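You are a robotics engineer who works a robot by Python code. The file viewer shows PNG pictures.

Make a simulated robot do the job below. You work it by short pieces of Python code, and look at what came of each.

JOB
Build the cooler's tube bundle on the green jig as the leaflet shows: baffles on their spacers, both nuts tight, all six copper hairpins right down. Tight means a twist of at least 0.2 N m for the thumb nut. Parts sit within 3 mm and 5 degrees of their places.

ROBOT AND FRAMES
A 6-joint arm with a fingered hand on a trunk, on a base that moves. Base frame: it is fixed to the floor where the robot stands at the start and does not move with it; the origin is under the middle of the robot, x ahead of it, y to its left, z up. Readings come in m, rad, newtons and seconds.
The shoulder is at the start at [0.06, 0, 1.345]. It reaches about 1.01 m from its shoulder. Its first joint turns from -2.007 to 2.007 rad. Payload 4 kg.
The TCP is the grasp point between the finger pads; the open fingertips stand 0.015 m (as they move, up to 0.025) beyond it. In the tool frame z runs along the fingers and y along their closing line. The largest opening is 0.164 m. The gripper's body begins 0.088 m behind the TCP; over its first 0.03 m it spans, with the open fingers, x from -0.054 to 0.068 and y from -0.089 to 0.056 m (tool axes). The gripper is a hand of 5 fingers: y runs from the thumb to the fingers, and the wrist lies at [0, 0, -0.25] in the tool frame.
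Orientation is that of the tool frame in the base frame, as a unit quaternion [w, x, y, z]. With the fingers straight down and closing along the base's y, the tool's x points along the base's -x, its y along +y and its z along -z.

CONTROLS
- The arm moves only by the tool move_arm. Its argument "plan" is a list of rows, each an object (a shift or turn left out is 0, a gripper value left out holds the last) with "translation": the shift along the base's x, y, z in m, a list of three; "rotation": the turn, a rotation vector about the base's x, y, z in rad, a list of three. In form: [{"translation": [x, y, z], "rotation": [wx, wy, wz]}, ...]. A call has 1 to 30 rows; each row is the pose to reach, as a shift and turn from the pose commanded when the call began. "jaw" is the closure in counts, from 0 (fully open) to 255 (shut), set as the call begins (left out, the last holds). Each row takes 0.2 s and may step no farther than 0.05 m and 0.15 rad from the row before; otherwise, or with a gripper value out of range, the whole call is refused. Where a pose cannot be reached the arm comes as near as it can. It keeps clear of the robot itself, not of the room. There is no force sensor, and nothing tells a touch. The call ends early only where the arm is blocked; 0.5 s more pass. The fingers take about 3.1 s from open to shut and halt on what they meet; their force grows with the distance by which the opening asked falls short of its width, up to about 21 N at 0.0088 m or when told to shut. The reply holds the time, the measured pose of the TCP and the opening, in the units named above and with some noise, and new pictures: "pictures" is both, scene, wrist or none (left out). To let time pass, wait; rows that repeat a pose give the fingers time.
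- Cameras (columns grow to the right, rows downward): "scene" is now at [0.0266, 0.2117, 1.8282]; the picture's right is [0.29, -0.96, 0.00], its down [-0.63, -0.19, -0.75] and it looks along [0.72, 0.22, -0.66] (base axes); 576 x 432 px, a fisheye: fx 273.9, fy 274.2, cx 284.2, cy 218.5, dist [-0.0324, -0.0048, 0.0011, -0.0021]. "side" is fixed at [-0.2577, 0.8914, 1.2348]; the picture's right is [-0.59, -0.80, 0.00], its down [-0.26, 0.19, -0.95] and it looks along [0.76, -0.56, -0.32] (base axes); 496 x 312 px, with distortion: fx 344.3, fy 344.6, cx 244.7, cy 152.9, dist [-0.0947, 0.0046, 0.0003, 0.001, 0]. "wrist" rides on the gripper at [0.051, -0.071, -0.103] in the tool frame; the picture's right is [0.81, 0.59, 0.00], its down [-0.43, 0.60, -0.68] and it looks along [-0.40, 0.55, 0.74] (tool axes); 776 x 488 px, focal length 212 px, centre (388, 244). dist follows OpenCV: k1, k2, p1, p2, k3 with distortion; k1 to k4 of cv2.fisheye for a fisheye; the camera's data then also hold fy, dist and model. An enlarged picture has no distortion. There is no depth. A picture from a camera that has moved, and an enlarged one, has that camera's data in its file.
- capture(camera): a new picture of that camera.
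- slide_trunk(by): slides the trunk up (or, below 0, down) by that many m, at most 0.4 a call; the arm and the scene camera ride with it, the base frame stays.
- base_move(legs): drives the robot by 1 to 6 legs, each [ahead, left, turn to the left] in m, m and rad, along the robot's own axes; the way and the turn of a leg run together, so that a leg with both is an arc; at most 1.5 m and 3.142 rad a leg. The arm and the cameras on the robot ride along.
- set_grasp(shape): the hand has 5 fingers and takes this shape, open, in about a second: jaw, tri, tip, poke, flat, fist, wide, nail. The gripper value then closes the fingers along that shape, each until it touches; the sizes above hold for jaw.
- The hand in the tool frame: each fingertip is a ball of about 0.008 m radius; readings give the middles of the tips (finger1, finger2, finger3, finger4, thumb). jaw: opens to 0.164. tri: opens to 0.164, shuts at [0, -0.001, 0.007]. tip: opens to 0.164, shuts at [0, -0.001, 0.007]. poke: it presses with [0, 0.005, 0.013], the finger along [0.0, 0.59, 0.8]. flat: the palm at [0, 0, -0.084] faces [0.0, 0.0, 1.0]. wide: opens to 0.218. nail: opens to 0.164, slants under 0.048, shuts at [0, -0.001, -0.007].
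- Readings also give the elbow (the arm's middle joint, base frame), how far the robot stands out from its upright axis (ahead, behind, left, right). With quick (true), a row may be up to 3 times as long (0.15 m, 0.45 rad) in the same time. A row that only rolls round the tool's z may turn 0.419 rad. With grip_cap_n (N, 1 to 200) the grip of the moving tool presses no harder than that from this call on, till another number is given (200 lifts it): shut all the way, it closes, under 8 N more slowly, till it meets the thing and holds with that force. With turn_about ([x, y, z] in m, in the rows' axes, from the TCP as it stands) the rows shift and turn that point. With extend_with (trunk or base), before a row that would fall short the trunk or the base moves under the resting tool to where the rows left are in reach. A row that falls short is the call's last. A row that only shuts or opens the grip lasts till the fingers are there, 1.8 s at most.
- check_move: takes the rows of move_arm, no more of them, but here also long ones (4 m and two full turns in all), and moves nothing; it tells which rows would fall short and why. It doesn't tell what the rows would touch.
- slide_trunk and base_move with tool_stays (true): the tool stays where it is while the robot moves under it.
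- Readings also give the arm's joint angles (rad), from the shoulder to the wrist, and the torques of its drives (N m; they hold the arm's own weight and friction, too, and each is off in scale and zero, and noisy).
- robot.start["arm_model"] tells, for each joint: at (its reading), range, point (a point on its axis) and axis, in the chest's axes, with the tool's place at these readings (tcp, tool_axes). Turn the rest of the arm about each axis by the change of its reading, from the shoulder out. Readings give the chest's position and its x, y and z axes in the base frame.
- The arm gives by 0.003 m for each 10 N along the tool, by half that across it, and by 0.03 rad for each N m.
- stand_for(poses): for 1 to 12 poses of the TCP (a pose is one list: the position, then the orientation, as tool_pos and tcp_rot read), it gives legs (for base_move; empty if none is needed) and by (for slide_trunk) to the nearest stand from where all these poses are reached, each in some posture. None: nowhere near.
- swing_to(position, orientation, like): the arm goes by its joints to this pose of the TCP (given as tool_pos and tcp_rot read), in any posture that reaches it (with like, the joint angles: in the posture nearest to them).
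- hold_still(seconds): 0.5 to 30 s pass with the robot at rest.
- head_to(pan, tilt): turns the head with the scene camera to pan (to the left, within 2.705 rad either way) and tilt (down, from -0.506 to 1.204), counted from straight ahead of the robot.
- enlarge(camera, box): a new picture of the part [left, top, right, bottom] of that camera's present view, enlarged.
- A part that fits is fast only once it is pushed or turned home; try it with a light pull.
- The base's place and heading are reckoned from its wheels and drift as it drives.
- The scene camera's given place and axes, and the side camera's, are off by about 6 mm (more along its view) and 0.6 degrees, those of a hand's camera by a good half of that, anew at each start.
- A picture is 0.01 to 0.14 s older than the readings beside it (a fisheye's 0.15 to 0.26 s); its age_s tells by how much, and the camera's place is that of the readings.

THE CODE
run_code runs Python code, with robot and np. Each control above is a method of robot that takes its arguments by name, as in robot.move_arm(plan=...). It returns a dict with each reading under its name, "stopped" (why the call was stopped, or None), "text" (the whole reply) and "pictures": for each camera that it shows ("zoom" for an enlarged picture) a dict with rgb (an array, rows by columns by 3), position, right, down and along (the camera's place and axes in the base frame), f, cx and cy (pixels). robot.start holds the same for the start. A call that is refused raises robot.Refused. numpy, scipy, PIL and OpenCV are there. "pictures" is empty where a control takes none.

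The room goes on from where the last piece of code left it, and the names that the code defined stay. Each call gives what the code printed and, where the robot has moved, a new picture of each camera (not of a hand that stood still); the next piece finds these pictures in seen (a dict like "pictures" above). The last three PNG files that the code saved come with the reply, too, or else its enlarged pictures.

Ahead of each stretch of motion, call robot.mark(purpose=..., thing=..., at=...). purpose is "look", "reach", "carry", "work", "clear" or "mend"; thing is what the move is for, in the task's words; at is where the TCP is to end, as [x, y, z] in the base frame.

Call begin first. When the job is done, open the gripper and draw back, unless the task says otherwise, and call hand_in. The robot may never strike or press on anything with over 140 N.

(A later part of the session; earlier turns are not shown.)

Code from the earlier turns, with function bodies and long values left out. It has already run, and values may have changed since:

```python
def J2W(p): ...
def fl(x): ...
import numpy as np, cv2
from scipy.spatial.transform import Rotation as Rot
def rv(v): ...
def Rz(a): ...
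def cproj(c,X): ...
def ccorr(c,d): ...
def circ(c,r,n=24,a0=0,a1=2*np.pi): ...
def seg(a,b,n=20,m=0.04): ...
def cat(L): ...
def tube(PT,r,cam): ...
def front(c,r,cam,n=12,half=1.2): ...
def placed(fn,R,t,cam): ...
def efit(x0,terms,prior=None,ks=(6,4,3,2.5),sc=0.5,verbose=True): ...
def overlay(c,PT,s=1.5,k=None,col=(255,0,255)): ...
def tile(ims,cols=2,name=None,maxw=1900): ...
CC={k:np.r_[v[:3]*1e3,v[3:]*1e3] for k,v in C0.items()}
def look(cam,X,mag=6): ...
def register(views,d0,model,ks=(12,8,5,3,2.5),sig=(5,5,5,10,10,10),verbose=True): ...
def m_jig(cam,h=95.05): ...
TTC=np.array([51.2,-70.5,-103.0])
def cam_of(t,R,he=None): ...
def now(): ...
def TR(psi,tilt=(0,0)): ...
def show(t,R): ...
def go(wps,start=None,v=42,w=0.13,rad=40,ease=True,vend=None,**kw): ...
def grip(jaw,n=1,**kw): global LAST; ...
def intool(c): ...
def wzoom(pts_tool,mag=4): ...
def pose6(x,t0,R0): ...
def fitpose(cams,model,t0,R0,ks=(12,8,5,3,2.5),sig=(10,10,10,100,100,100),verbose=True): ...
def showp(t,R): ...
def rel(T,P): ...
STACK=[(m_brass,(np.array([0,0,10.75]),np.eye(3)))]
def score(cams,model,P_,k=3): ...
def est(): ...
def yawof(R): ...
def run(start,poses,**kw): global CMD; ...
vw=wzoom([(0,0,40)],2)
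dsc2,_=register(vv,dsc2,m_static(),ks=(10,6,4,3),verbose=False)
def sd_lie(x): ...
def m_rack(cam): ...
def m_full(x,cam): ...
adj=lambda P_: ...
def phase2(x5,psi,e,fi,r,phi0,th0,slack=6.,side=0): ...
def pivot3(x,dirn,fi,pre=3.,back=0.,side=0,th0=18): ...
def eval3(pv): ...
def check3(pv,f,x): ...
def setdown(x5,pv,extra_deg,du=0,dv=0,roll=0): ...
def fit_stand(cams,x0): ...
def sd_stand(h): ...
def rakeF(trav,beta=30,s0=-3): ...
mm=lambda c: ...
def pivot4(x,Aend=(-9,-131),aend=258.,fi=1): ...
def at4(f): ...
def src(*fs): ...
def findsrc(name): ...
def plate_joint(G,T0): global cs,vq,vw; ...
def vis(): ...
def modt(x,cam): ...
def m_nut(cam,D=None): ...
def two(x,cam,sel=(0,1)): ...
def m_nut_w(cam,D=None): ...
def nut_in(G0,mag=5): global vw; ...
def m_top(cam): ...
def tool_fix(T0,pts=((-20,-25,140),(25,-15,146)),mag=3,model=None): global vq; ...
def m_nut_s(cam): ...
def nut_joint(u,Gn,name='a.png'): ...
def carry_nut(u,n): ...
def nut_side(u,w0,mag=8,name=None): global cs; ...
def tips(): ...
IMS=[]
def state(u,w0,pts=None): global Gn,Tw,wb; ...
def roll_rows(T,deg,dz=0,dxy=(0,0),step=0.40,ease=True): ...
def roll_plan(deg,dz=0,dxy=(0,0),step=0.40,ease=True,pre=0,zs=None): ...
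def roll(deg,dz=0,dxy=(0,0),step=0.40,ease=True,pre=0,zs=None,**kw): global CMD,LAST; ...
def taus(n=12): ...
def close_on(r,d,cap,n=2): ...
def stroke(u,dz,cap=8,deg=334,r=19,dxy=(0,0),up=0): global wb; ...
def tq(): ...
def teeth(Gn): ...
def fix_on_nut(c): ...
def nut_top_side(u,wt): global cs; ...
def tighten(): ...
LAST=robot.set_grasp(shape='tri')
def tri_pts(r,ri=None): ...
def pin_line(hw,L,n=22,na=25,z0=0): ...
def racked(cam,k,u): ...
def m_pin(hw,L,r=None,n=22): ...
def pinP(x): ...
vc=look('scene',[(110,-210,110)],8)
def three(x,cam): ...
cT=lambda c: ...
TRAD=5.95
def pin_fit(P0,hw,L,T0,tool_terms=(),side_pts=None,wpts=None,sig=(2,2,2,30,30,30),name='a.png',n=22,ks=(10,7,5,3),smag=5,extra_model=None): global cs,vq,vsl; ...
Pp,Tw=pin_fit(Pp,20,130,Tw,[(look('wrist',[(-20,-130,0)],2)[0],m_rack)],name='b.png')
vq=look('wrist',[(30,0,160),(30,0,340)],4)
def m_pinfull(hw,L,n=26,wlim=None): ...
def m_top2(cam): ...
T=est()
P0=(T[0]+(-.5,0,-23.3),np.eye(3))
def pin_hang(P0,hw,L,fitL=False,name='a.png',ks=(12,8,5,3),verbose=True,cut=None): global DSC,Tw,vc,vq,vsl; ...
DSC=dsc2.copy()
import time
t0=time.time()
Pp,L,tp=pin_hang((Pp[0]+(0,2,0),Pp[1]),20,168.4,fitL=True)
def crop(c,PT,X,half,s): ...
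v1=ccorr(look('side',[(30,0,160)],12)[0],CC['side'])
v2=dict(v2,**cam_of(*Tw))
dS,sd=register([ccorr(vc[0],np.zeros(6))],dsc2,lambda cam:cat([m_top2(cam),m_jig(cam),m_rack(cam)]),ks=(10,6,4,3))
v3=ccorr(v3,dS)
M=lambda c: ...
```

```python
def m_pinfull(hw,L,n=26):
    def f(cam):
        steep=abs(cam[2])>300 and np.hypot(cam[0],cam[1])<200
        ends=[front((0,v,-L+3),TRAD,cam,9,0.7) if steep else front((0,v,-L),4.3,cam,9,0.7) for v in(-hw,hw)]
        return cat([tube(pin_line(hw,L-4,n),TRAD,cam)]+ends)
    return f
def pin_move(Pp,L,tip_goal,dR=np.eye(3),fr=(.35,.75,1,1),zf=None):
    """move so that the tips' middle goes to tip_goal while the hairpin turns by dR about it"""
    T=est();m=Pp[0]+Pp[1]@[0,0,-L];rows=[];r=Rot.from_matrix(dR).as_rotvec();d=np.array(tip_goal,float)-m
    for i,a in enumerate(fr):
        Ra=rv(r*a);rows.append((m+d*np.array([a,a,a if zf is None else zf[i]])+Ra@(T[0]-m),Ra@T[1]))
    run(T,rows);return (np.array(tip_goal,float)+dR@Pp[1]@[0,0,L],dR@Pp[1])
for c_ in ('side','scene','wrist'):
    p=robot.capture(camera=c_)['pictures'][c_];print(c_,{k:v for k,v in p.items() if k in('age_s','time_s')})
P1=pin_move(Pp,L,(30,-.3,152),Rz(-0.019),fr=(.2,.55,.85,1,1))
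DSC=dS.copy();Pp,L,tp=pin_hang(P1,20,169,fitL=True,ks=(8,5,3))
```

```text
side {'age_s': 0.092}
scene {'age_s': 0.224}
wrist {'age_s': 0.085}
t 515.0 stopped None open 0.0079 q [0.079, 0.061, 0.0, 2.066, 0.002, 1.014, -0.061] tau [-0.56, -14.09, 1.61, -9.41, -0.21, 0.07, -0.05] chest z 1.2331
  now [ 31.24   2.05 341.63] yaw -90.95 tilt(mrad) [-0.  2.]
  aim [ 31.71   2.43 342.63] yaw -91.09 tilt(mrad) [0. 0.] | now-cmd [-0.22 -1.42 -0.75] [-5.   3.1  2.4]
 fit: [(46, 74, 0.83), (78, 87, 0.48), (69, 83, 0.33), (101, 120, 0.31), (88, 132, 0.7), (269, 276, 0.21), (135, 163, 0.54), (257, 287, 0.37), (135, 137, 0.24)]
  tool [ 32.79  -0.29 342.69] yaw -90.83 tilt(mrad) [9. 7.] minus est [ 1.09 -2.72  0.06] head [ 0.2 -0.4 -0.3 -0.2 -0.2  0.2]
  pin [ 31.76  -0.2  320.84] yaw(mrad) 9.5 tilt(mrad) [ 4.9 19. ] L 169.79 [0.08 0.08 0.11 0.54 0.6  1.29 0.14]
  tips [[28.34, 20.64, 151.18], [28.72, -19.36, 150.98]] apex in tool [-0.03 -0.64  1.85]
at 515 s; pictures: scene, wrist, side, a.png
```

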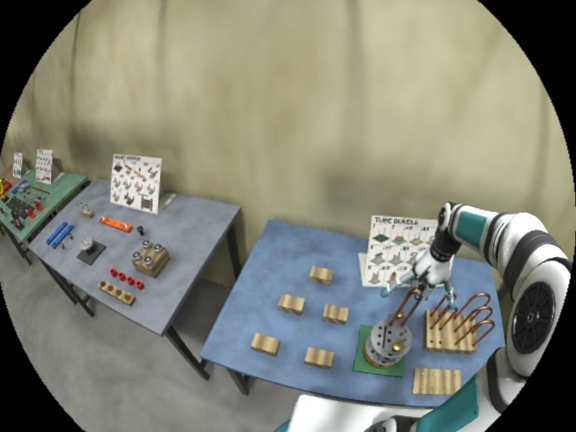

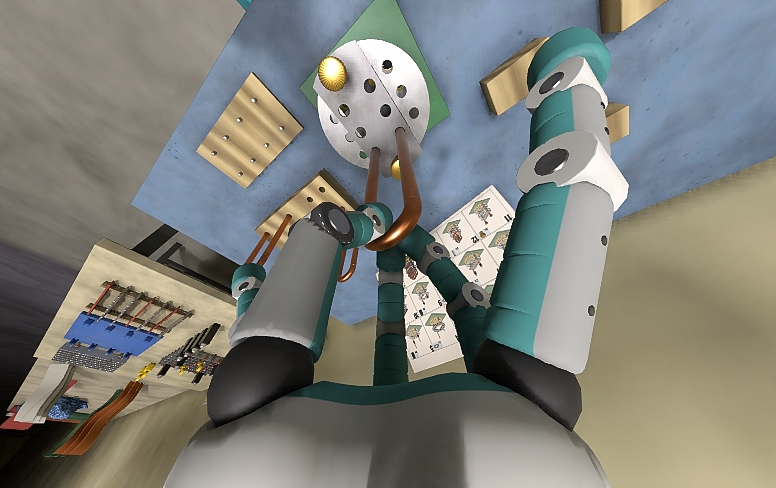

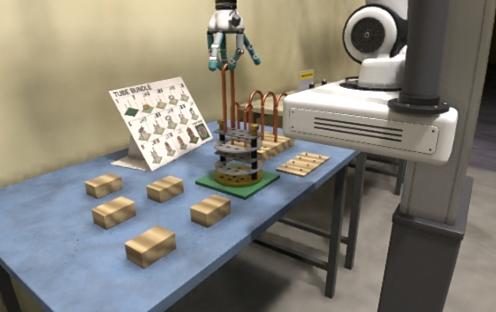

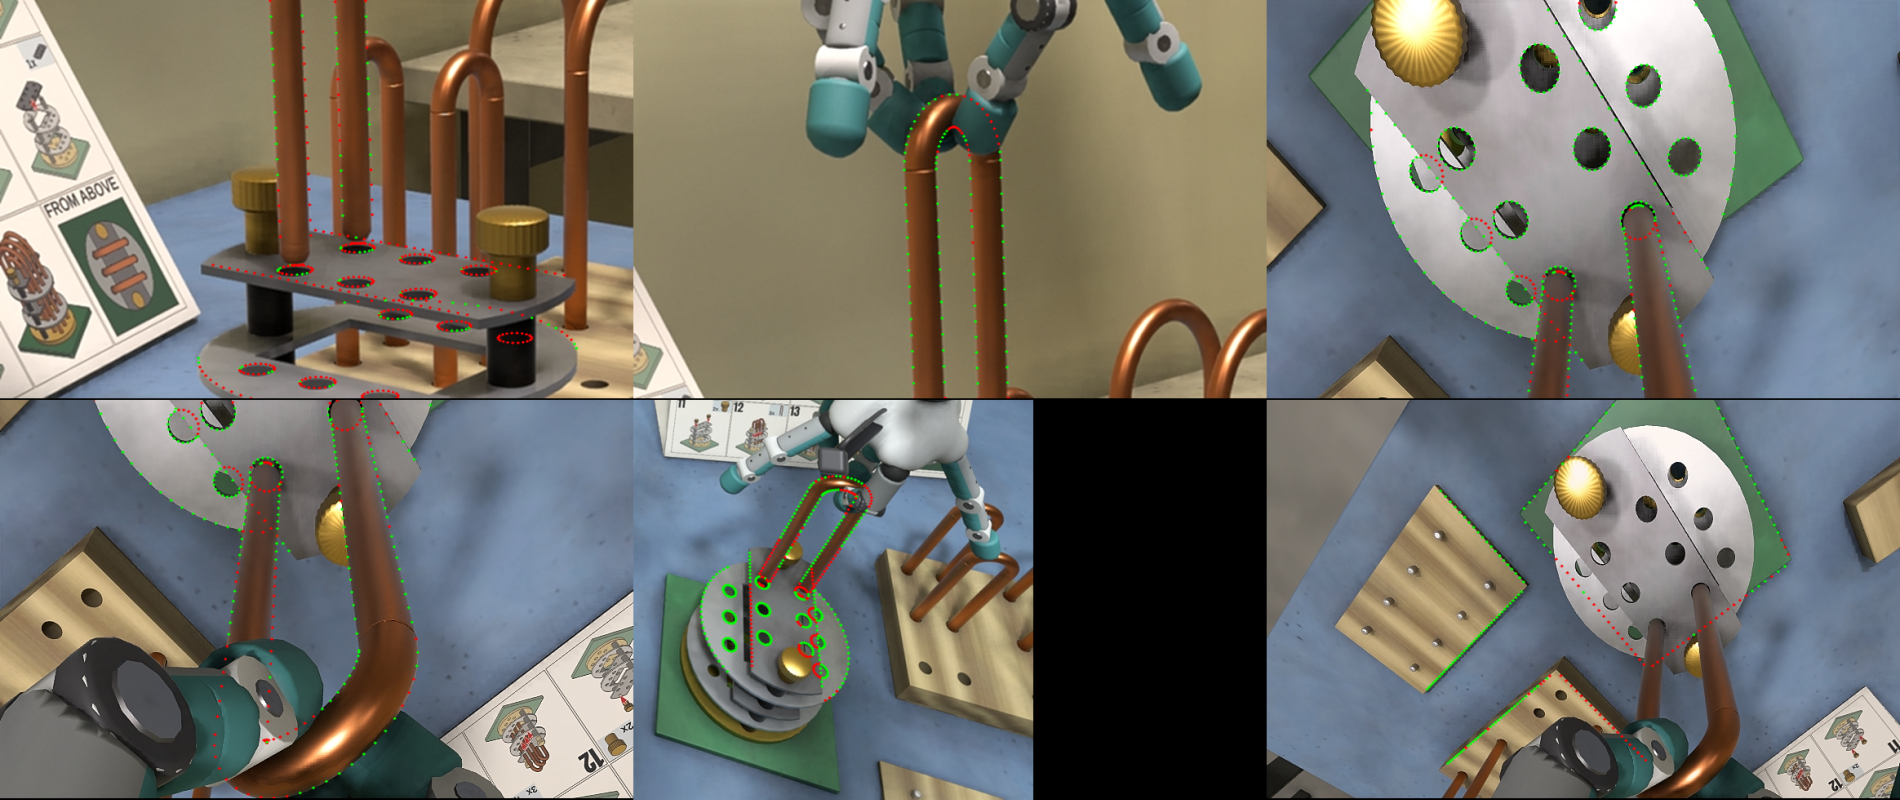

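```python
def arc_in(Gp,hw):
    """the bend in the hand camera: does it still sit where it sat?"""
    global vw
    vw=wzoom([Gp[0]+Gp[1]@[0,0,hw*.6]],4 if hw<30 else 3);c=intool(vw[0]);m=m_pin(hw,45,n=12)
    g=fitpose([c],m,*Gp,ks=(12,8,5,3),sig=(.7,.7,2,15,15,10),verbose=False);s=score([c],m,g);ap=g[0]+g[1]@[0,0,hw]
    print('  bend: score',s,'apex in tool',np.round(ap,2));IMS.append(overlay(c,placed(m,g[1],g[0],TTC),1,k=3));return g,s,ap
def sink(dz,vmax=16,slow=(),tipw=None,dxy=(0,0)):
    """straight down by dz, slower where the tips meet a plate"""
    T=est();z=0;zs=[];v=3.
    while z<dz-.2:
        lim=vmax
        for w in slow:
            d=tipw-z-w
            lim=min(lim,4.5 if -3.5<d<5 else (max(4.5,d-3) if d>0 else vmax))
        v=min(lim,v+6,max(2.5,(dz-z)*.65));z=min(dz,z+v);zs.append(z)
    zs[-1]=dz;run(T,[(T[0]+np.r_[np.array(dxy)*min(1,z/10),-z],T[1]) for z in zs]);assert LAST['stopped'] is None
L=169.8;Gp=rel(Tw,Pp);Gp,s0,ap0=arc_in(Gp,20)
T=est();ax=Pp[0]+Pp[1]@[0,0,20];d=np.array([30.2,-.3,ax[2]])-ax;r=np.array([-.004,-.024,-.008])
rows=[(ax+d*a+rv(r*a)@(T[0]-ax)-(0,0,z),rv(r*a)@T[1]) for a,z in ((.3,.2),(.7,.6),(1,1.5),(1,3.5),(1,6.5),(1,10),(1,13),(1,14))]
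run(T,rows);tipw=tp[:,2].mean()-14
Gp,s,ap=arc_in(Gp,20);vs=look('side',[(30,0,130)],6);im1=vs[0]['rgb']
if s>0.6*s0 and ap[2]>ap0[2]-1.5:
    sink(tipw-68,slow=(78.75,),tipw=tipw);tipw=68
    Gp,s,ap=arc_in(Gp,20);vs=look('side',[(30,0,70)],6)
tile([cv2.resize(i,None,fx=1.55,fy=1.55) for i in (im1,vs[0]['rgb'])]+IMS[-2:],2,'a.png');
```

```text
bend: score 51 apex in tool [ 0.1  -0.81  1.59]
t 516.9 stopped None open 0.007 q [0.077, 0.058, 0.0, 2.107, -0.002, 0.955, -0.052] tau [-0.35, -13.01, 1.87, -8.77, -0.19, -0.03, -0.02] chest z 1.2331
  now [ 28.52   3.08 327.75] yaw -91.35 tilt(mrad) [ -1.9 -21. ]
  aim [ 29.74   2.44 328.61] yaw -91.55 tilt(mrad) [ -4.1 -24. ] | now-cmd [-0.98 -0.4  -0.62] [-2.8  4.1  3.3]
  bend: score 42 apex in tool [-0.75  0.29  2.27]
t 518.8 stopped None open 0.0051 q [0.077, 0.173, 0.0, 2.169, -0.002, 0.777, -0.051] tau [-0.79, -14.22, 1.64, -7.77, -0.22, -0.06, -0.02] chest z 1.2331
  now [ 28.82   1.85 258.38] yaw -91.42 tilt(mrad) [ -3.8 -21.3]
  aim [ 29.74   2.44 259.53] yaw -91.55 tilt(mrad) [ -4.1 -24. ] | now-cmd [-0.68 -1.62 -0.91] [-4.8  3.8  2.1]
  bend: score 12 apex in tool [-2.11  0.18  3.04]
at 519 s; pictures: scene, wrist, side, a.png
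```

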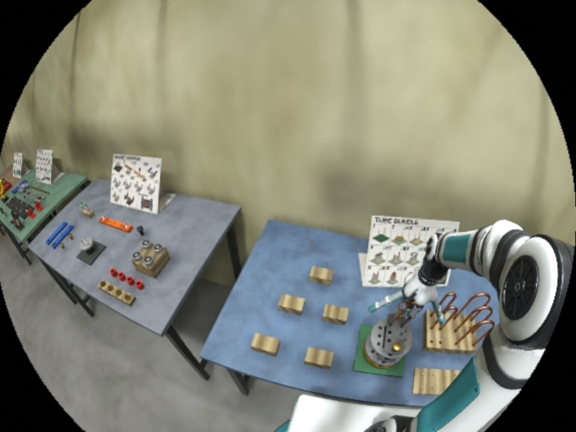

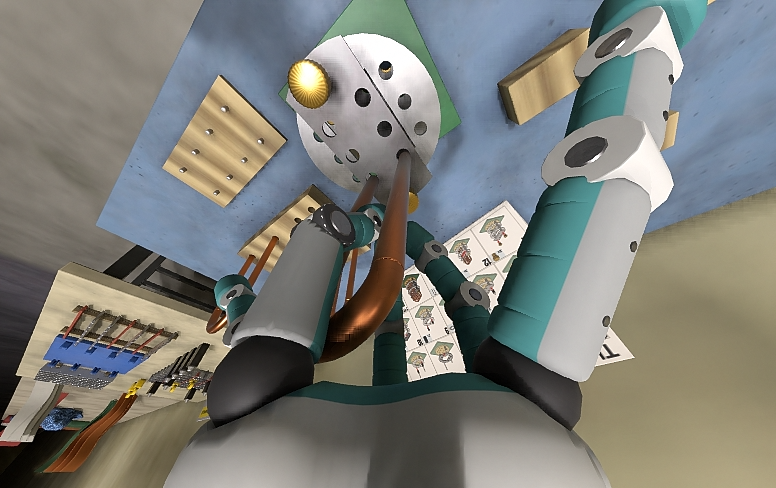

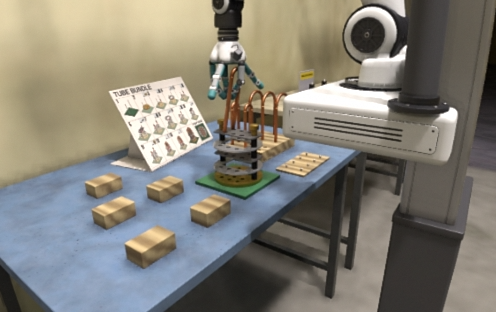

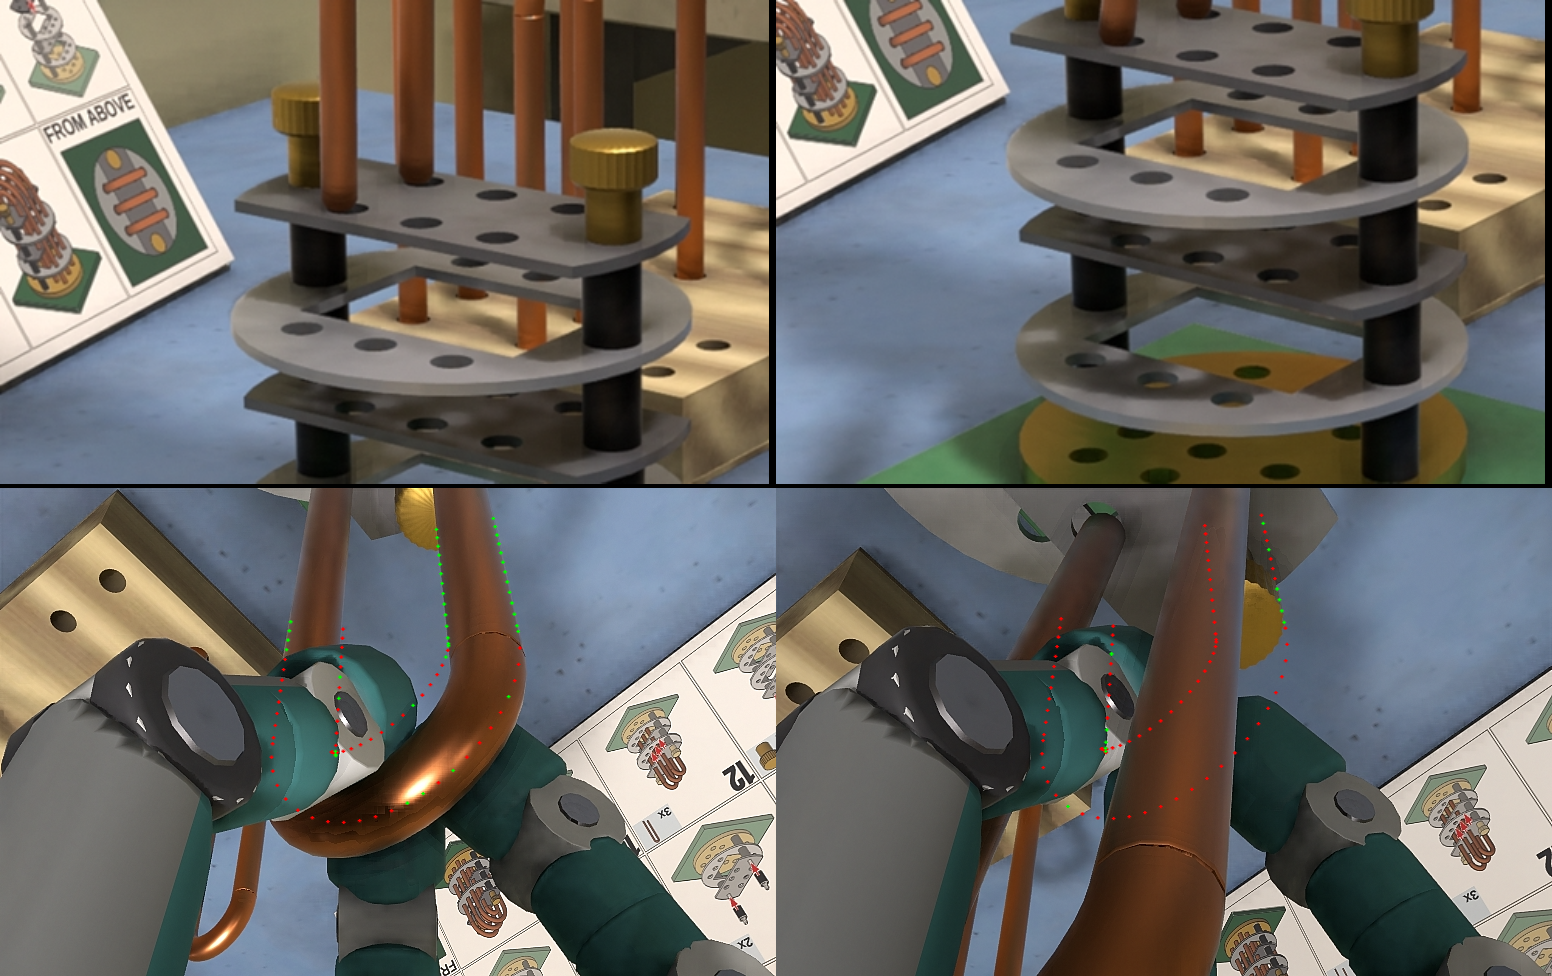

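```python
print(np.round(np.array(LAST['fingertips'])*1e3,1).tolist())
vs=look('side',[(25,0,240)],3.2)+look('side',[(30,0,150)],10);vc=look('scene',[(30,0,200)],6);vq=look('wrist',[(30,0,150)],5)+look('wrist',[(20,0,300)],1.5)
P0=(np.array([15,0,316.]),rv([0,-.1,0]))
cams=[ccorr(v,CC['side']) for v in vs]+[ccorr(vc[0],DSC)]+[dict(v,**cam_of(*est())) for v in vq]
mp=m_pinfull(20,L)
Pq=fitpose(cams[:4],mp,*P0,ks=(24,16,12,8,5,3),sig=(10,10,3,50,50,100));print(showp(*Pq),[np.round(Pq[0]+Pq[1]@[0,v,-L],1) for v in(20,-20)])
tile([overlay(c,placed(mp,Pq[1],Pq[0],c['t']),776/c['rgb'].shape[1] if c['cam']!='scene' else .85) for c in cams],3,'a.png');
```

```text
[[113.1, -36.7, -11.5], [6.3, 8.1, 7.0], [-7.0, 8.4, 6.5], [-110.6, -35.9, -8.6], [0.0, -9.3, 5.7]]
 fit: [(126, 147, 0.38), (29, 46, 0.86), (73, 104, 0.59), (42, 62, 0.49)]
  sd [0.1434 0.1586 0.0589 0.991  0.8804 1.3294]
[  2.29  -1.12 312.83] yaw(mrad) -6.5 tilt(mrad) [  15.2 -182.2] [array([ 33.2,  21.4, 146.2]), array([ 33. , -18.6, 145.5])]
at 519 s; pictures: a.png
```

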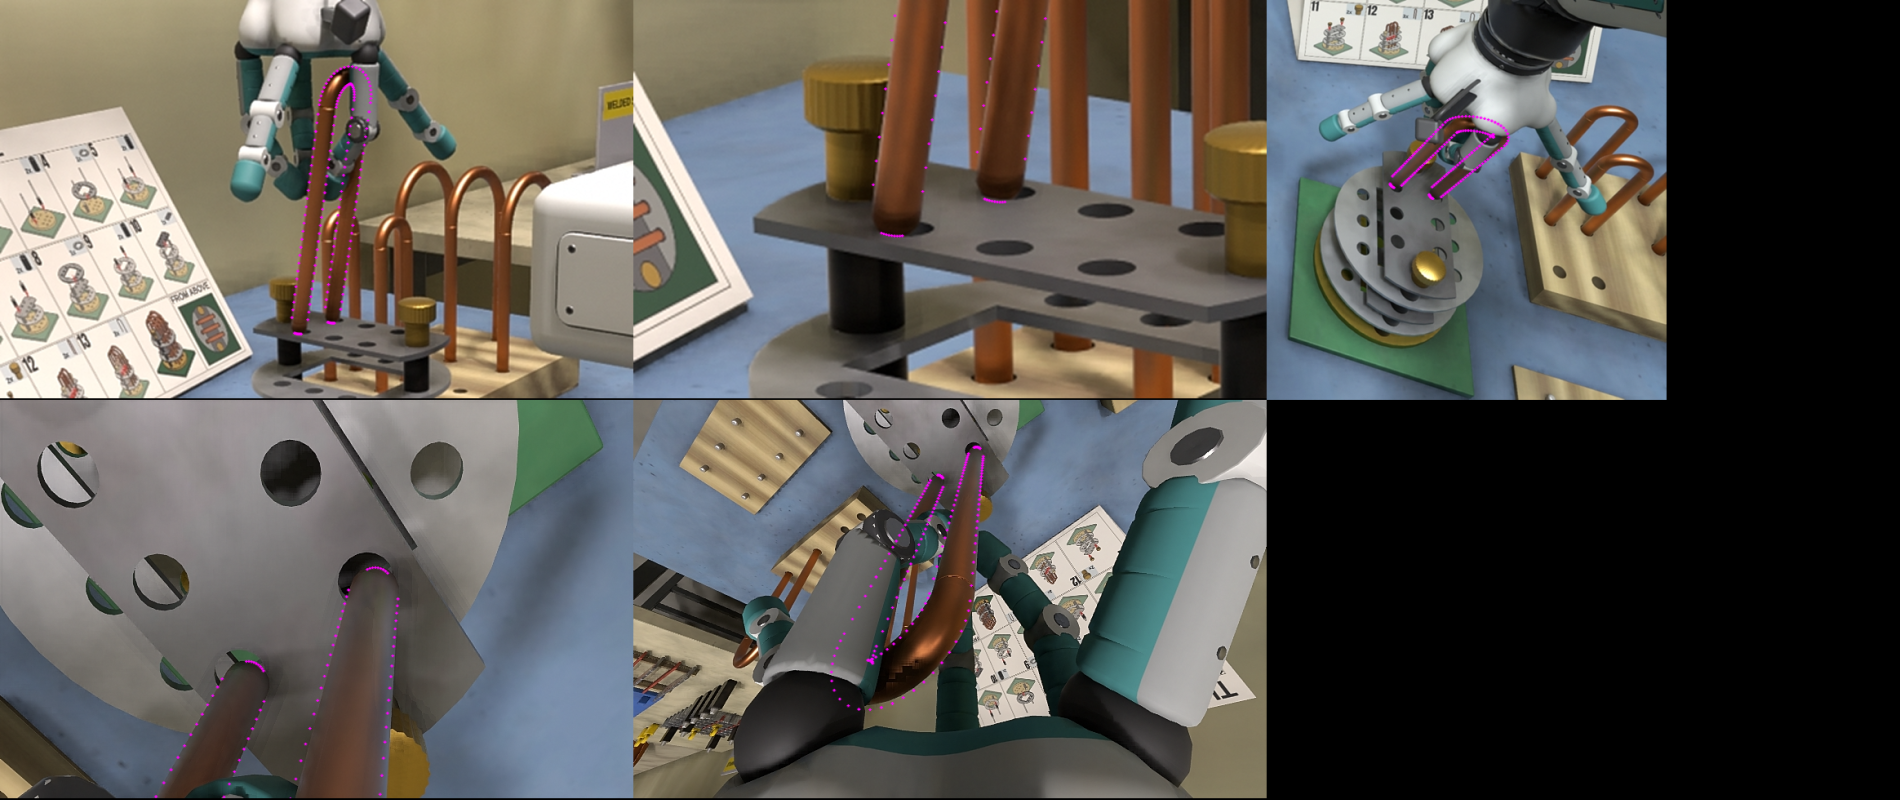

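```python
robot.mark(purpose='mend',thing='first narrow hairpin, lifted off the rims of its holes',at=fl(J2W((31,0,338))))
T=est();go([((31.0,1.5,338.5),TR(-91.0))],start=T,v=10,vend=[.6,.5,.4,.3,.2]);assert LAST['stopped'] is None
def side_pin(P0,hw,L,cut=None):
    """what the side camera alone says: sideways place of tips and bend, and height"""
    global vsl
    c=P0[0];vsl=[ccorr(v,CC['side']) for v in look('side',[(c[0],0,max(c[2]-L,120)+15),(c[0],0,c[2]-15)],6)];e=np.array([.81,.58,0]);n=np.array([-.58,.81,0])
    ps=lambda x:(P0[0]+e*x[0]+(0,0,x[1]),rv(n*x[2]*1e-3)@P0[1]);m=m_pinfull(hw,L) if cut is None else m_pin(hw,c[2]-cut)
    x,sd=efit(np.zeros(3),[((lambda x,c=c:c),lambda x,cam:placed(m,*ps(x)[::-1],cam)) for c in vsl],prior=lambda x:x/np.array([4,6,30]),ks=(16,10,6,3),verbose=False)
    P=ps(x);t=P[0]+P[1]@[0,0,-L];print('  side: bend %.2f tips %.2f (sideways from the row), tips w %.2f'%((P[0]-(c[0],0,0))@e,(t-(c[0],0,0))@e,t[2]));return P
P0=(np.array([30,0,321.]),np.eye(3));Pa=side_pin(P0,20,L)
LAST=robot.hold_still(seconds=0.9);Pb=side_pin(P0,20,L)
Pp,L_,tp=pin_hang(Pb,20,L,ks=(10,6,4,3));print(np.round(np.array(LAST['fingertips'])*1e3,1).tolist())
```

```text
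t 521.6 stopped None open 0.0041 q [0.08, 0.061, 0.0, 2.077, -0.002, 0.998, -0.054] tau [-0.41, -13.62, 1.76, -9.39, -0.2, 0.08, -0.02] chest z 1.2331
  now [ 31.41   1.38 337.8 ] yaw -91.31 tilt(mrad) [-3.5 -3.5]
  aim [ 31.    1.5 338.5] yaw -91.00 tilt(mrad) [-0.  0.] | now-cmd [ 0.65 -1.15 -0.46] [-8.4 -2.4 -5.4]
  side: bend -1.10 tips -3.60 (sideways from the row), tips w 146.01
  side: bend -3.21 tips 0.30 (sideways from the row), tips w 149.23
 fit: [(21, 38, 0.92), (17, 42, 1.24), (13, 29, 1.3), (21, 54, 1.37), (83, 120, 0.64), (263, 275, 0.22), (138, 162, 0.53), (244, 272, 0.35), (137, 140, 0.21)]
  tool [ 31.89  -1.22 338.64] yaw -91.20 tilt(mrad) [6.3 1.8] minus est [ 0.89 -2.72  0.14] head [ 0.5  0.3 -1.1  0.8 -0.5  0.6]
  pin [ 27.58  -1.05 317.92] yaw(mrad) -33.1 tilt(mrad) [-14.8 -21.9] L 169.80 [0.1  0.09 0.09 0.64 0.87 3.08 0.02]
  tips [[31.96, 16.43, 147.9], [30.63, -23.55, 148.47]] apex in tool [ 0.37 -4.76  0.73]
[[113.1, -36.7, -11.5], [6.7, 8.6, 7.2], [-6.9, 8.3, 6.8], [-110.6, -35.9, -8.6], [0.1, -10.0, 5.6]]
at 523 s; pictures: scene, wrist, side, a.png
```

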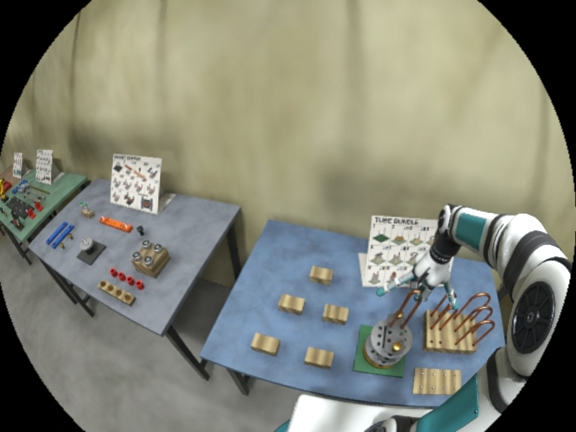

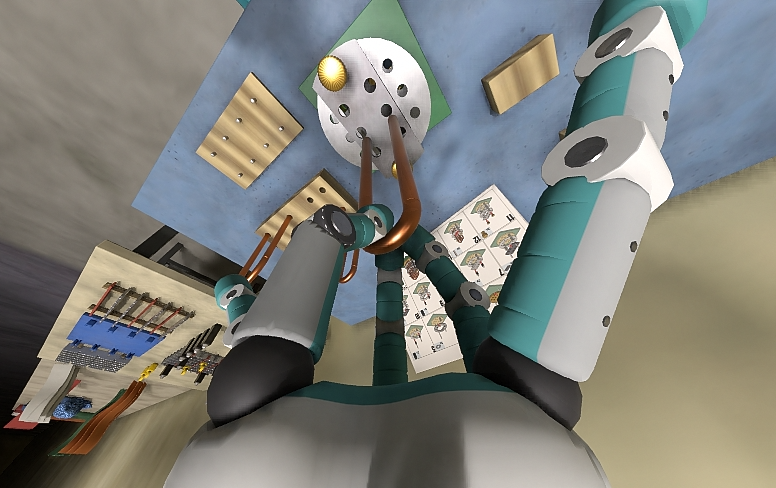

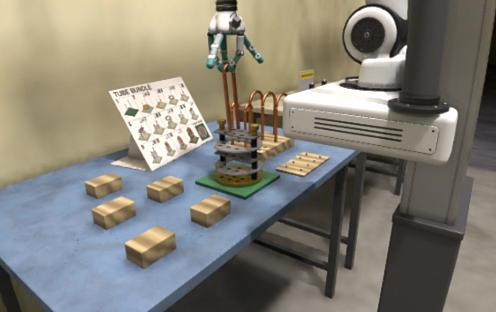

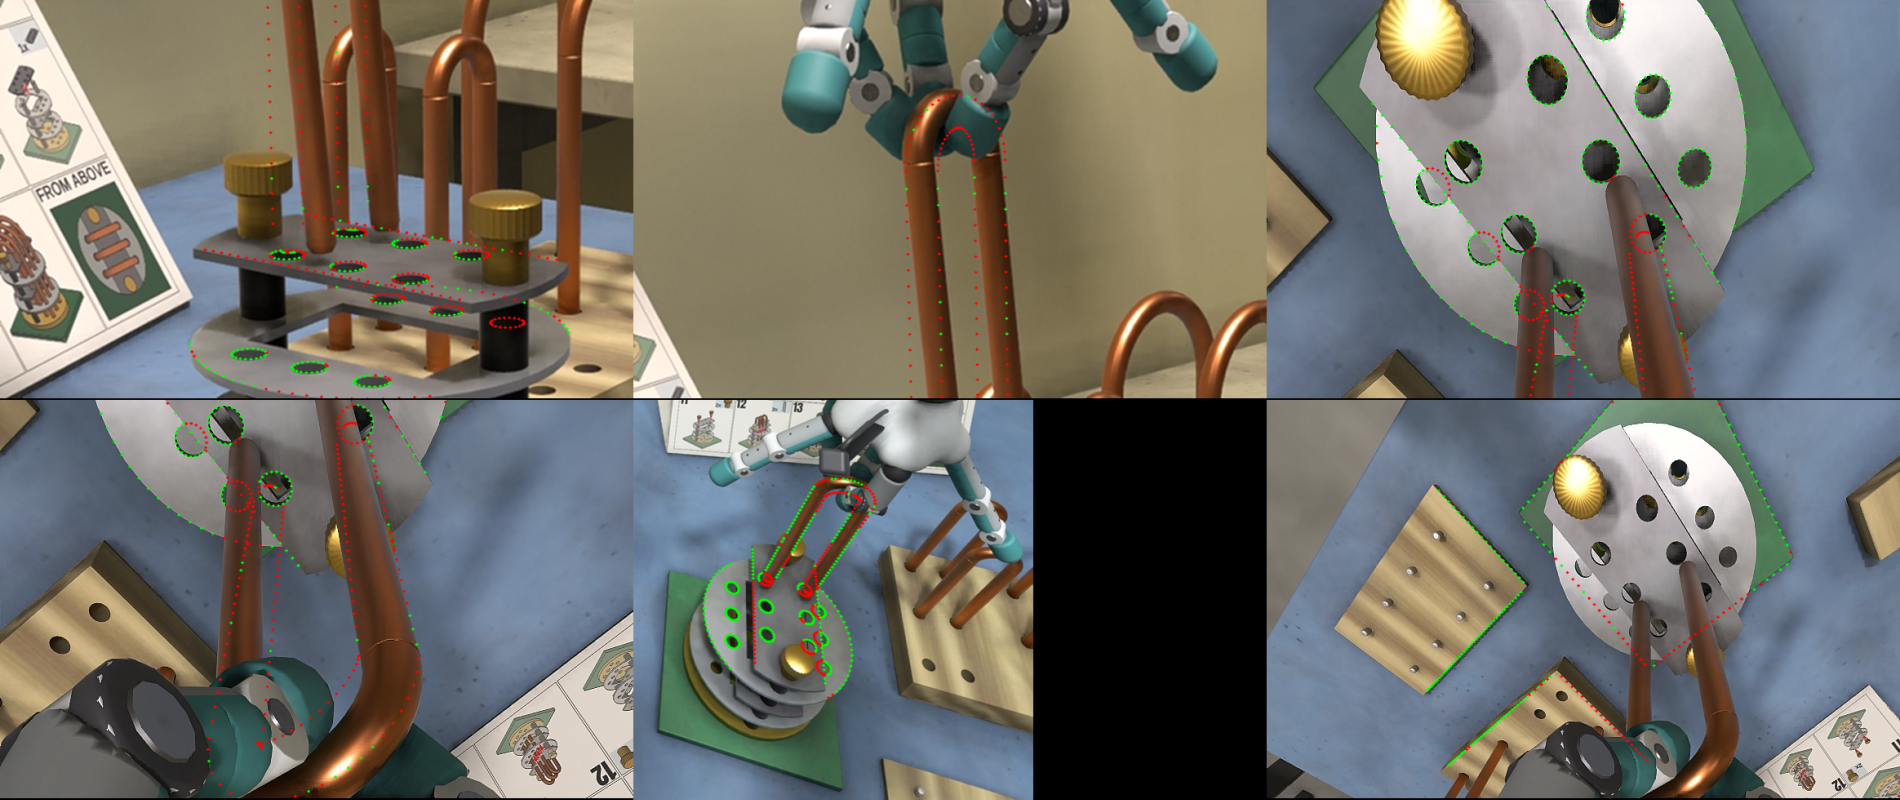

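```python
def swing(P0,hw,L,starts=range(-120,121,15),verbose=True):
    """side camera only: lean of the hairpin across the line of sight"""
    global vsl
    c=P0[0];vsl=[ccorr(v,CC['side']) for v in look('side',[(c[0],0,c[2]-L*.5+10)],3.6)];e=np.array([.81,.58,0]);n=np.array([-.58,.81,0]);m=m_pinfull(hw,L,n=40)
    ps=lambda x:(P0[0]+e*x[0]+(0,0,x[1]),rv(n*x[2]*1e-3)@P0[1]);best=None
    pre=[(score(vsl,m,ps([a,0,s]),k=3),a,s) for s in np.arange(min(starts),max(starts)+1,4) for a in (-3,-2,-1,0,1,2,3)];pre.sort(reverse=True)
    for _,a,s in pre[:3]:
        x,sd=efit([a,0,s],[((lambda x:vsl[0]),lambda x,cam:placed(m,*ps(x)[::-1],cam))],prior=lambda x:x/np.array([4,4,100]),ks=(5,3),verbose=False);sc=score(vsl,m,ps(x))
        if best is None or sc>best[0]: best=(sc,x)
    sc,x=best;P=ps(x);t=P[0]+P[1]@[0,0,-L]
    if verbose: print('  t %.1f score %d bend %.2f tips %.2f w %.2f lean %.1f'%(LAST['time_s'],sc,x[0],(t-(c[0],0,0))@e,t[2],x[2]))
    IMS.append(overlay(vsl[0],placed(m,P[1],P[0],vsl[0]['t']),1.55)[:,250:520]);return P
P0=(np.array([30,0,321.]),np.eye(3));swing(P0,20,L)
for k in range(3):
    LAST=robot.hold_still(seconds=1.0+.17*k);swing(P0,20,L)
tile(IMS[-4:]+[wzoom([(0,0,0)],4)[0]['rgb'][:,250:520]],5,'a.png');
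```

```text
t 522.5 score 168 bend -1.31 tips -14.04 w 149.29 lean 75.7
  t 523.5 score 175 bend -1.04 tips -11.05 w 149.35 lean 59.5
  t 524.7 score 164 bend -0.84 tips -7.92 w 149.09 lean 42.1
  t 526.9 score 174 bend -0.86 tips -11.30 w 149.31 lean 62.0
at 528 s; pictures: scene, wrist, side, a.png
```

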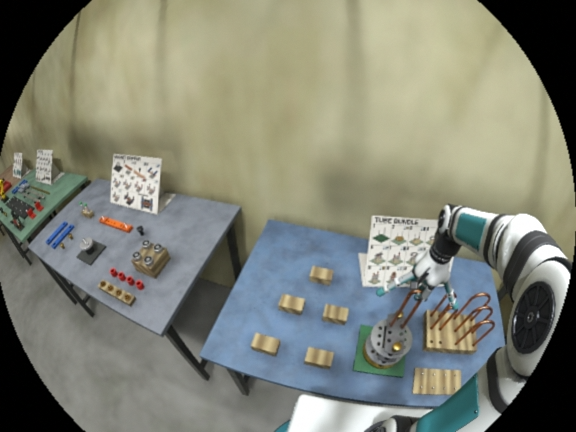

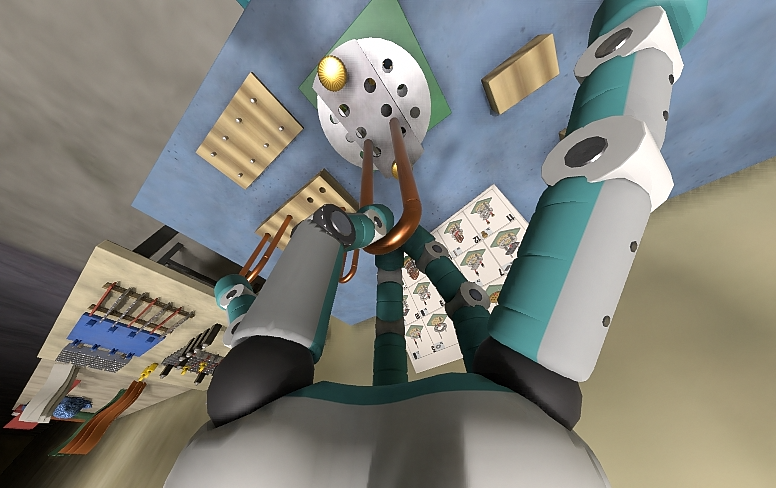

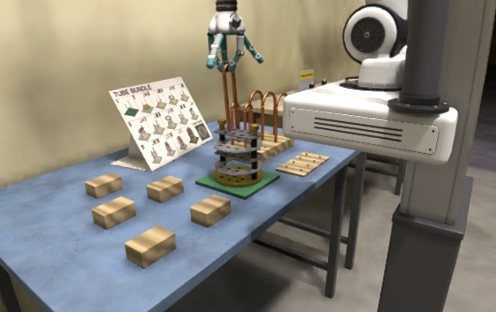

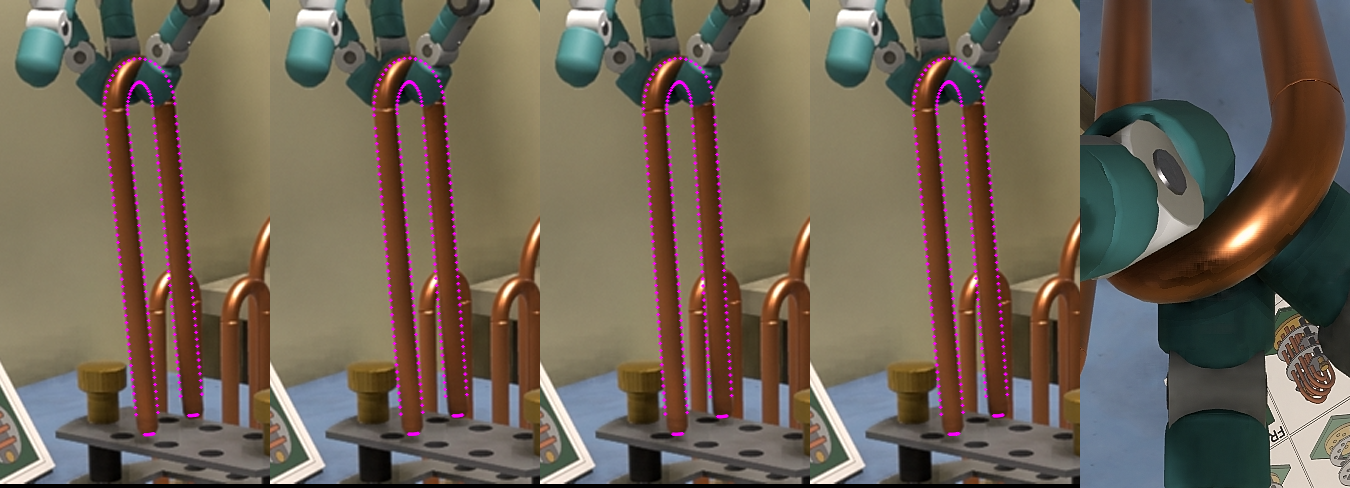

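```python
def track(Pp,hw,L,Tw,wide=True,keep=False):
    """tips of the hanging hairpin from one picture of the hand camera, the bend taken as known"""
    ax=Pp[0]+Pp[1]@[0,0,hw];m0=Pp[0]+Pp[1]@[0,0,-L];v=dict(look('wrist',[m0+(0,0,25)],4)[0],**cam_of(*Tw));H=L+hw
    def legs(cam): return cat([tube(seg((0,s,-L+4),(0,s,-L*.45),16),TRAD,cam) for s in(-hw,hw)]+[front((0,s,-L+3),TRAD,cam,9,0.9) for s in(-hw,hw)])
    def ps(x):
        R=rv([x[1]/H,-x[0]/H,0])@Pp[1]@Rz(x[2]*1e-3);return ax-R@[0,0,hw],R
    g=np.arange(-12,12.1,1.5) if wide else np.arange(-4.5,4.6,1.5);h=np.arange(-4.5,4.6,1.5)
    pre=sorted([(score([v],legs,ps([a,b,0]),k=3),a,b) for a in g for b in h],reverse=True);best=None
    for _,a,b in pre[:3]:
        x,sd=efit([a,b,0],[((lambda x:v),lambda x,cam:placed(legs,*ps(x)[::-1],cam))],prior=lambda x:x/np.array([20,20,15]),ks=(5,3),verbose=False);sc=score([v],legs,ps(x))
        if best is None or sc>best[0]: best=(sc,x)
    sc,x=best;P=ps(x);t=P[0]+P[1]@[0,0,-L];print('  t %.1f score %d tips (%.2f %.2f) yaw %.0f'%(LAST['time_s'],sc,t[0],t[1],yawof(P[1])*1e3))
    IMS.append(overlay(v,placed(legs,P[1],P[0],v['t']),1,k=3)[40:440,230:550]);return P,t
R0=rv([0,.06,0]);Pm=(np.array([30.2,-1.2,339.])-R0@[0,0,20],R0);TS=[]
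for k in range(6):
    LAST=robot.hold_still(seconds=0.5+.06*k);P_,t=track(Pm,20,L,Tw);TS.append(t)
print(np.mean(TS,0),np.std(TS,0));tile(IMS[-6:],6,'a.png');
```

```text
t 528.0 score 71 tips (16.64 0.31) yaw -17
  t 530.0 score 68 tips (25.03 0.11) yaw -16
  t 530.5 score 67 tips (22.99 0.22) yaw -16
  t 531.4 score 54 tips (29.78 1.71) yaw 13
  t 533.3 score 71 tips (22.30 0.17) yaw -16
  t 534.7 score 69 tips (22.59 0.08) yaw -16
[ 23.2236   0.4348 149.3762] [3.893  0.5741 0.1497]
at 535 s; pictures: scene, wrist, side, a.png
```

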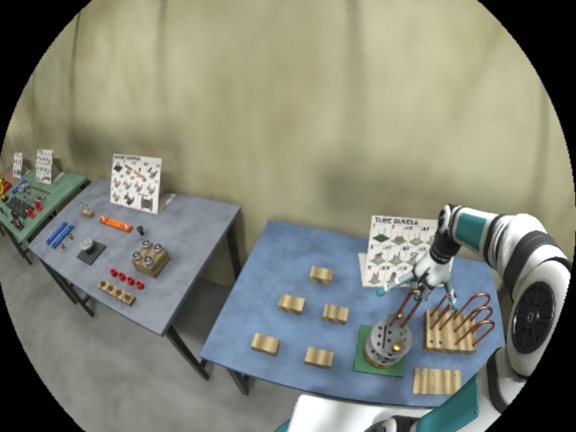

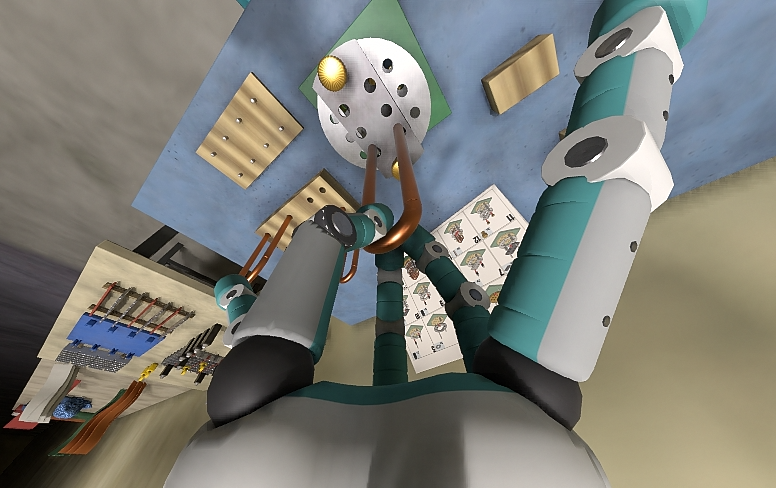

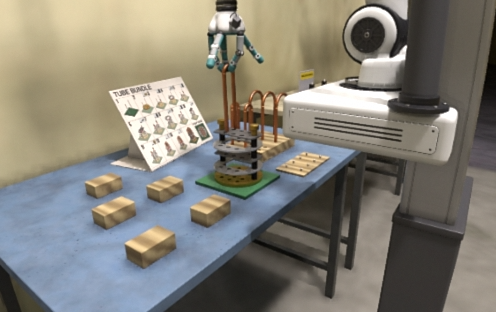

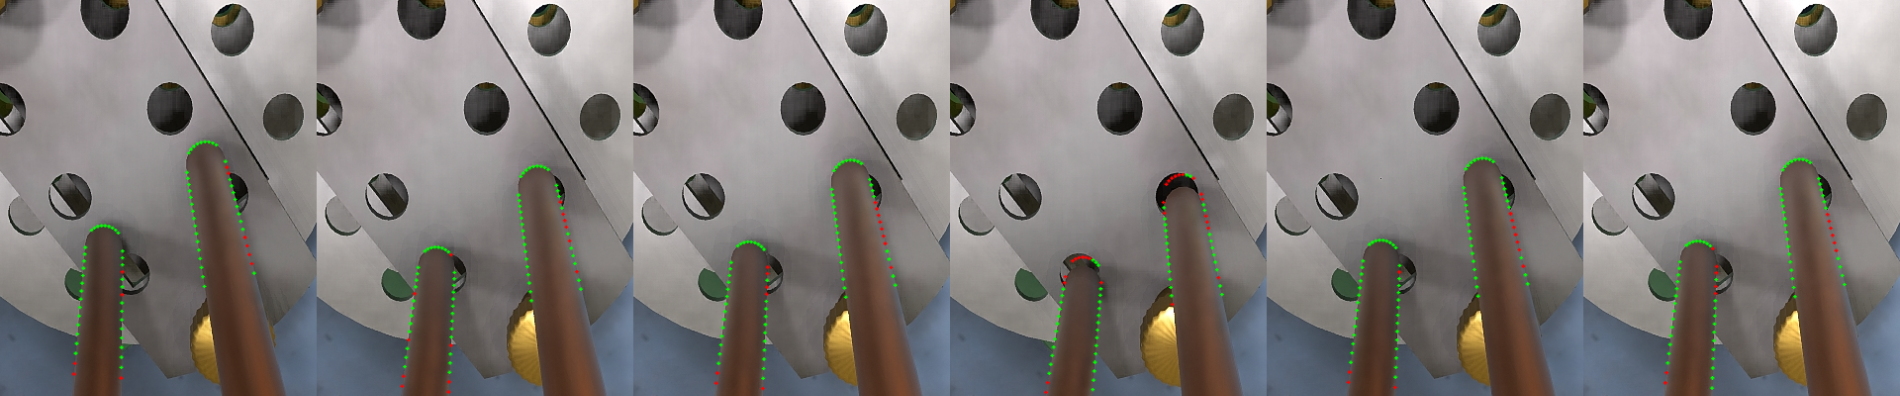

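```python
R0=rv([0,.015,0]);Pm=(np.array([30.2,-1.2,339.])-R0@[0,0,20],R0);TS=[]
LAST=robot.hold_still(seconds=12)
for k in range(4):
    if k: LAST=robot.hold_still(seconds=0.5+.08*k)
    P_,t=track(Pm,20,L,Tw);TS.append(t)
print(np.mean(TS,0),np.std(TS,0));tile(IMS[-4:],6,'a.png');
```

```text
t 546.9 score 75 tips (14.98 0.55) yaw -17
  t 548.7 score 71 tips (18.52 0.27) yaw -17
  t 549.6 score 67 tips (20.00 0.30) yaw -16
  t 551.5 score 71 tips (23.11 0.18) yaw -16
[ 19.1498   0.3234 149.5507] [2.9224 0.1375 0.1752]
at 552 s; pictures: scene, wrist, side, a.png
```

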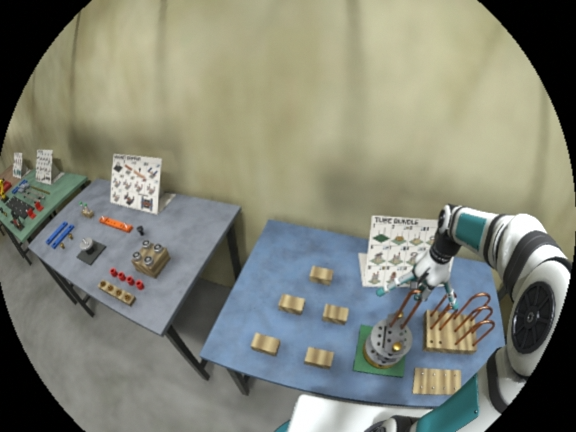

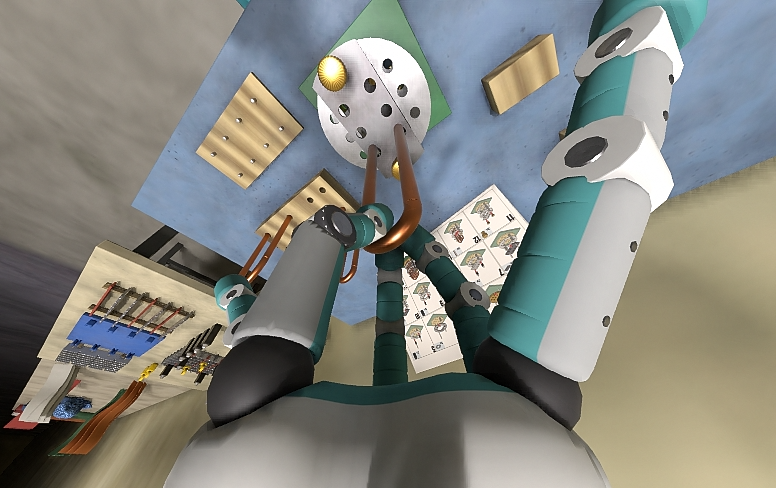

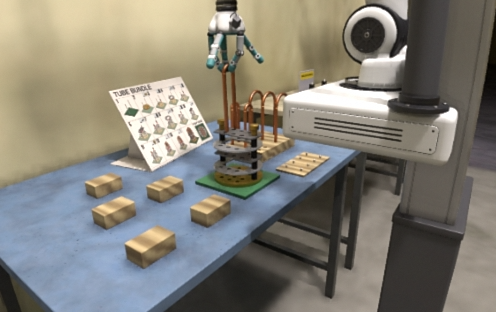

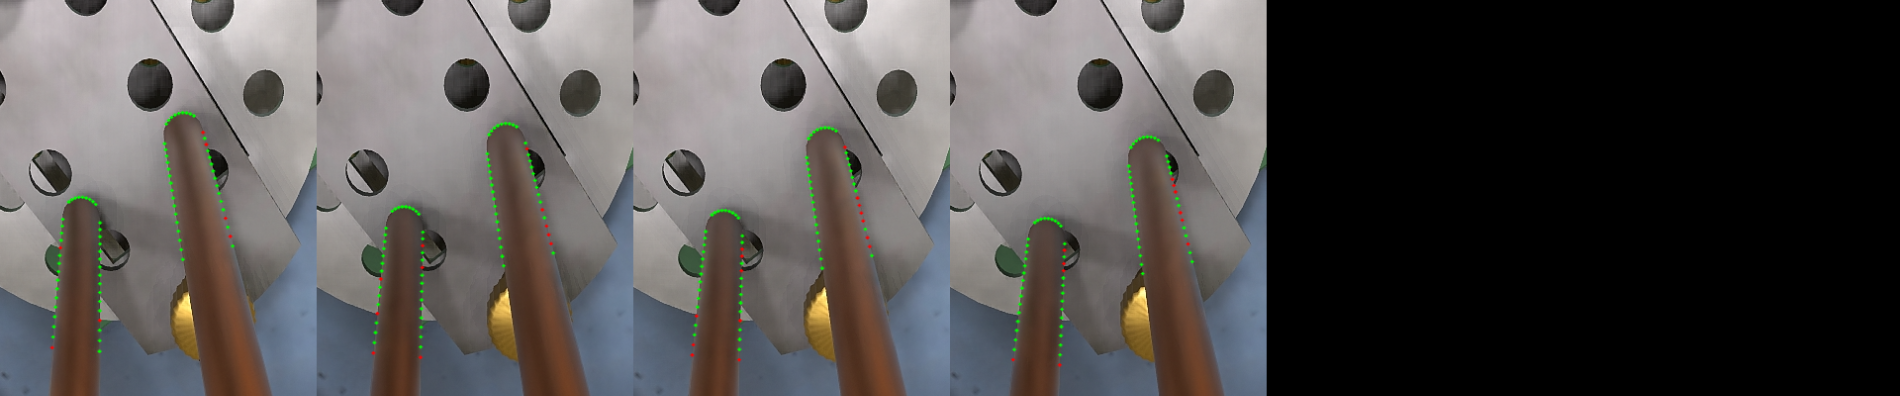

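```python
grip(255,grip_cap_n=6)
R0=rv([0,.035,0]);Pm=(np.array([30.2,-1.2,339.])-R0@[0,0,20],R0);TS=[]
for k in range(3):
    if k: LAST=robot.hold_still(seconds=0.5+.12*k)
    P_,t=track(Pm,20,L,Tw);TS.append(t)
swing((np.array([30,0,320.]),np.eye(3)),20,L)
tile(IMS[-4:]+[wzoom([(0,0,0)],4)[0]['rgb'][:,200:520]],6,'a.png');
```

```text
t 552.7 stopped None open 0.0044 q [0.08, 0.061, 0.0, 2.077, -0.002, 0.998, -0.054] tau [-0.28, -13.85, 1.8, -9.18, -0.17, 0.07, -0.06] chest z 1.2331
  tips [[106.6, -34.2, -6.0], [5.6, 8.0, 5.9], [-5.4, 5.6, 6.2], [-104.3, -33.3, -3.6], [0.2, -7.2, 5.1]] r [112.    9.8   7.8 109.5   7.2]
  t 552.7 score 32 tips (14.91 -4.41) yaw 6
  t 553.3 score 32 tips (14.78 -4.18) yaw -3
  t 554.0 score 44 tips (8.42 -1.22) yaw -0
  t 554.0 score 167 bend -1.49 tips -16.30 w 153.98 lean 88.1
at 554 s; pictures: scene, wrist, side, a.png
```

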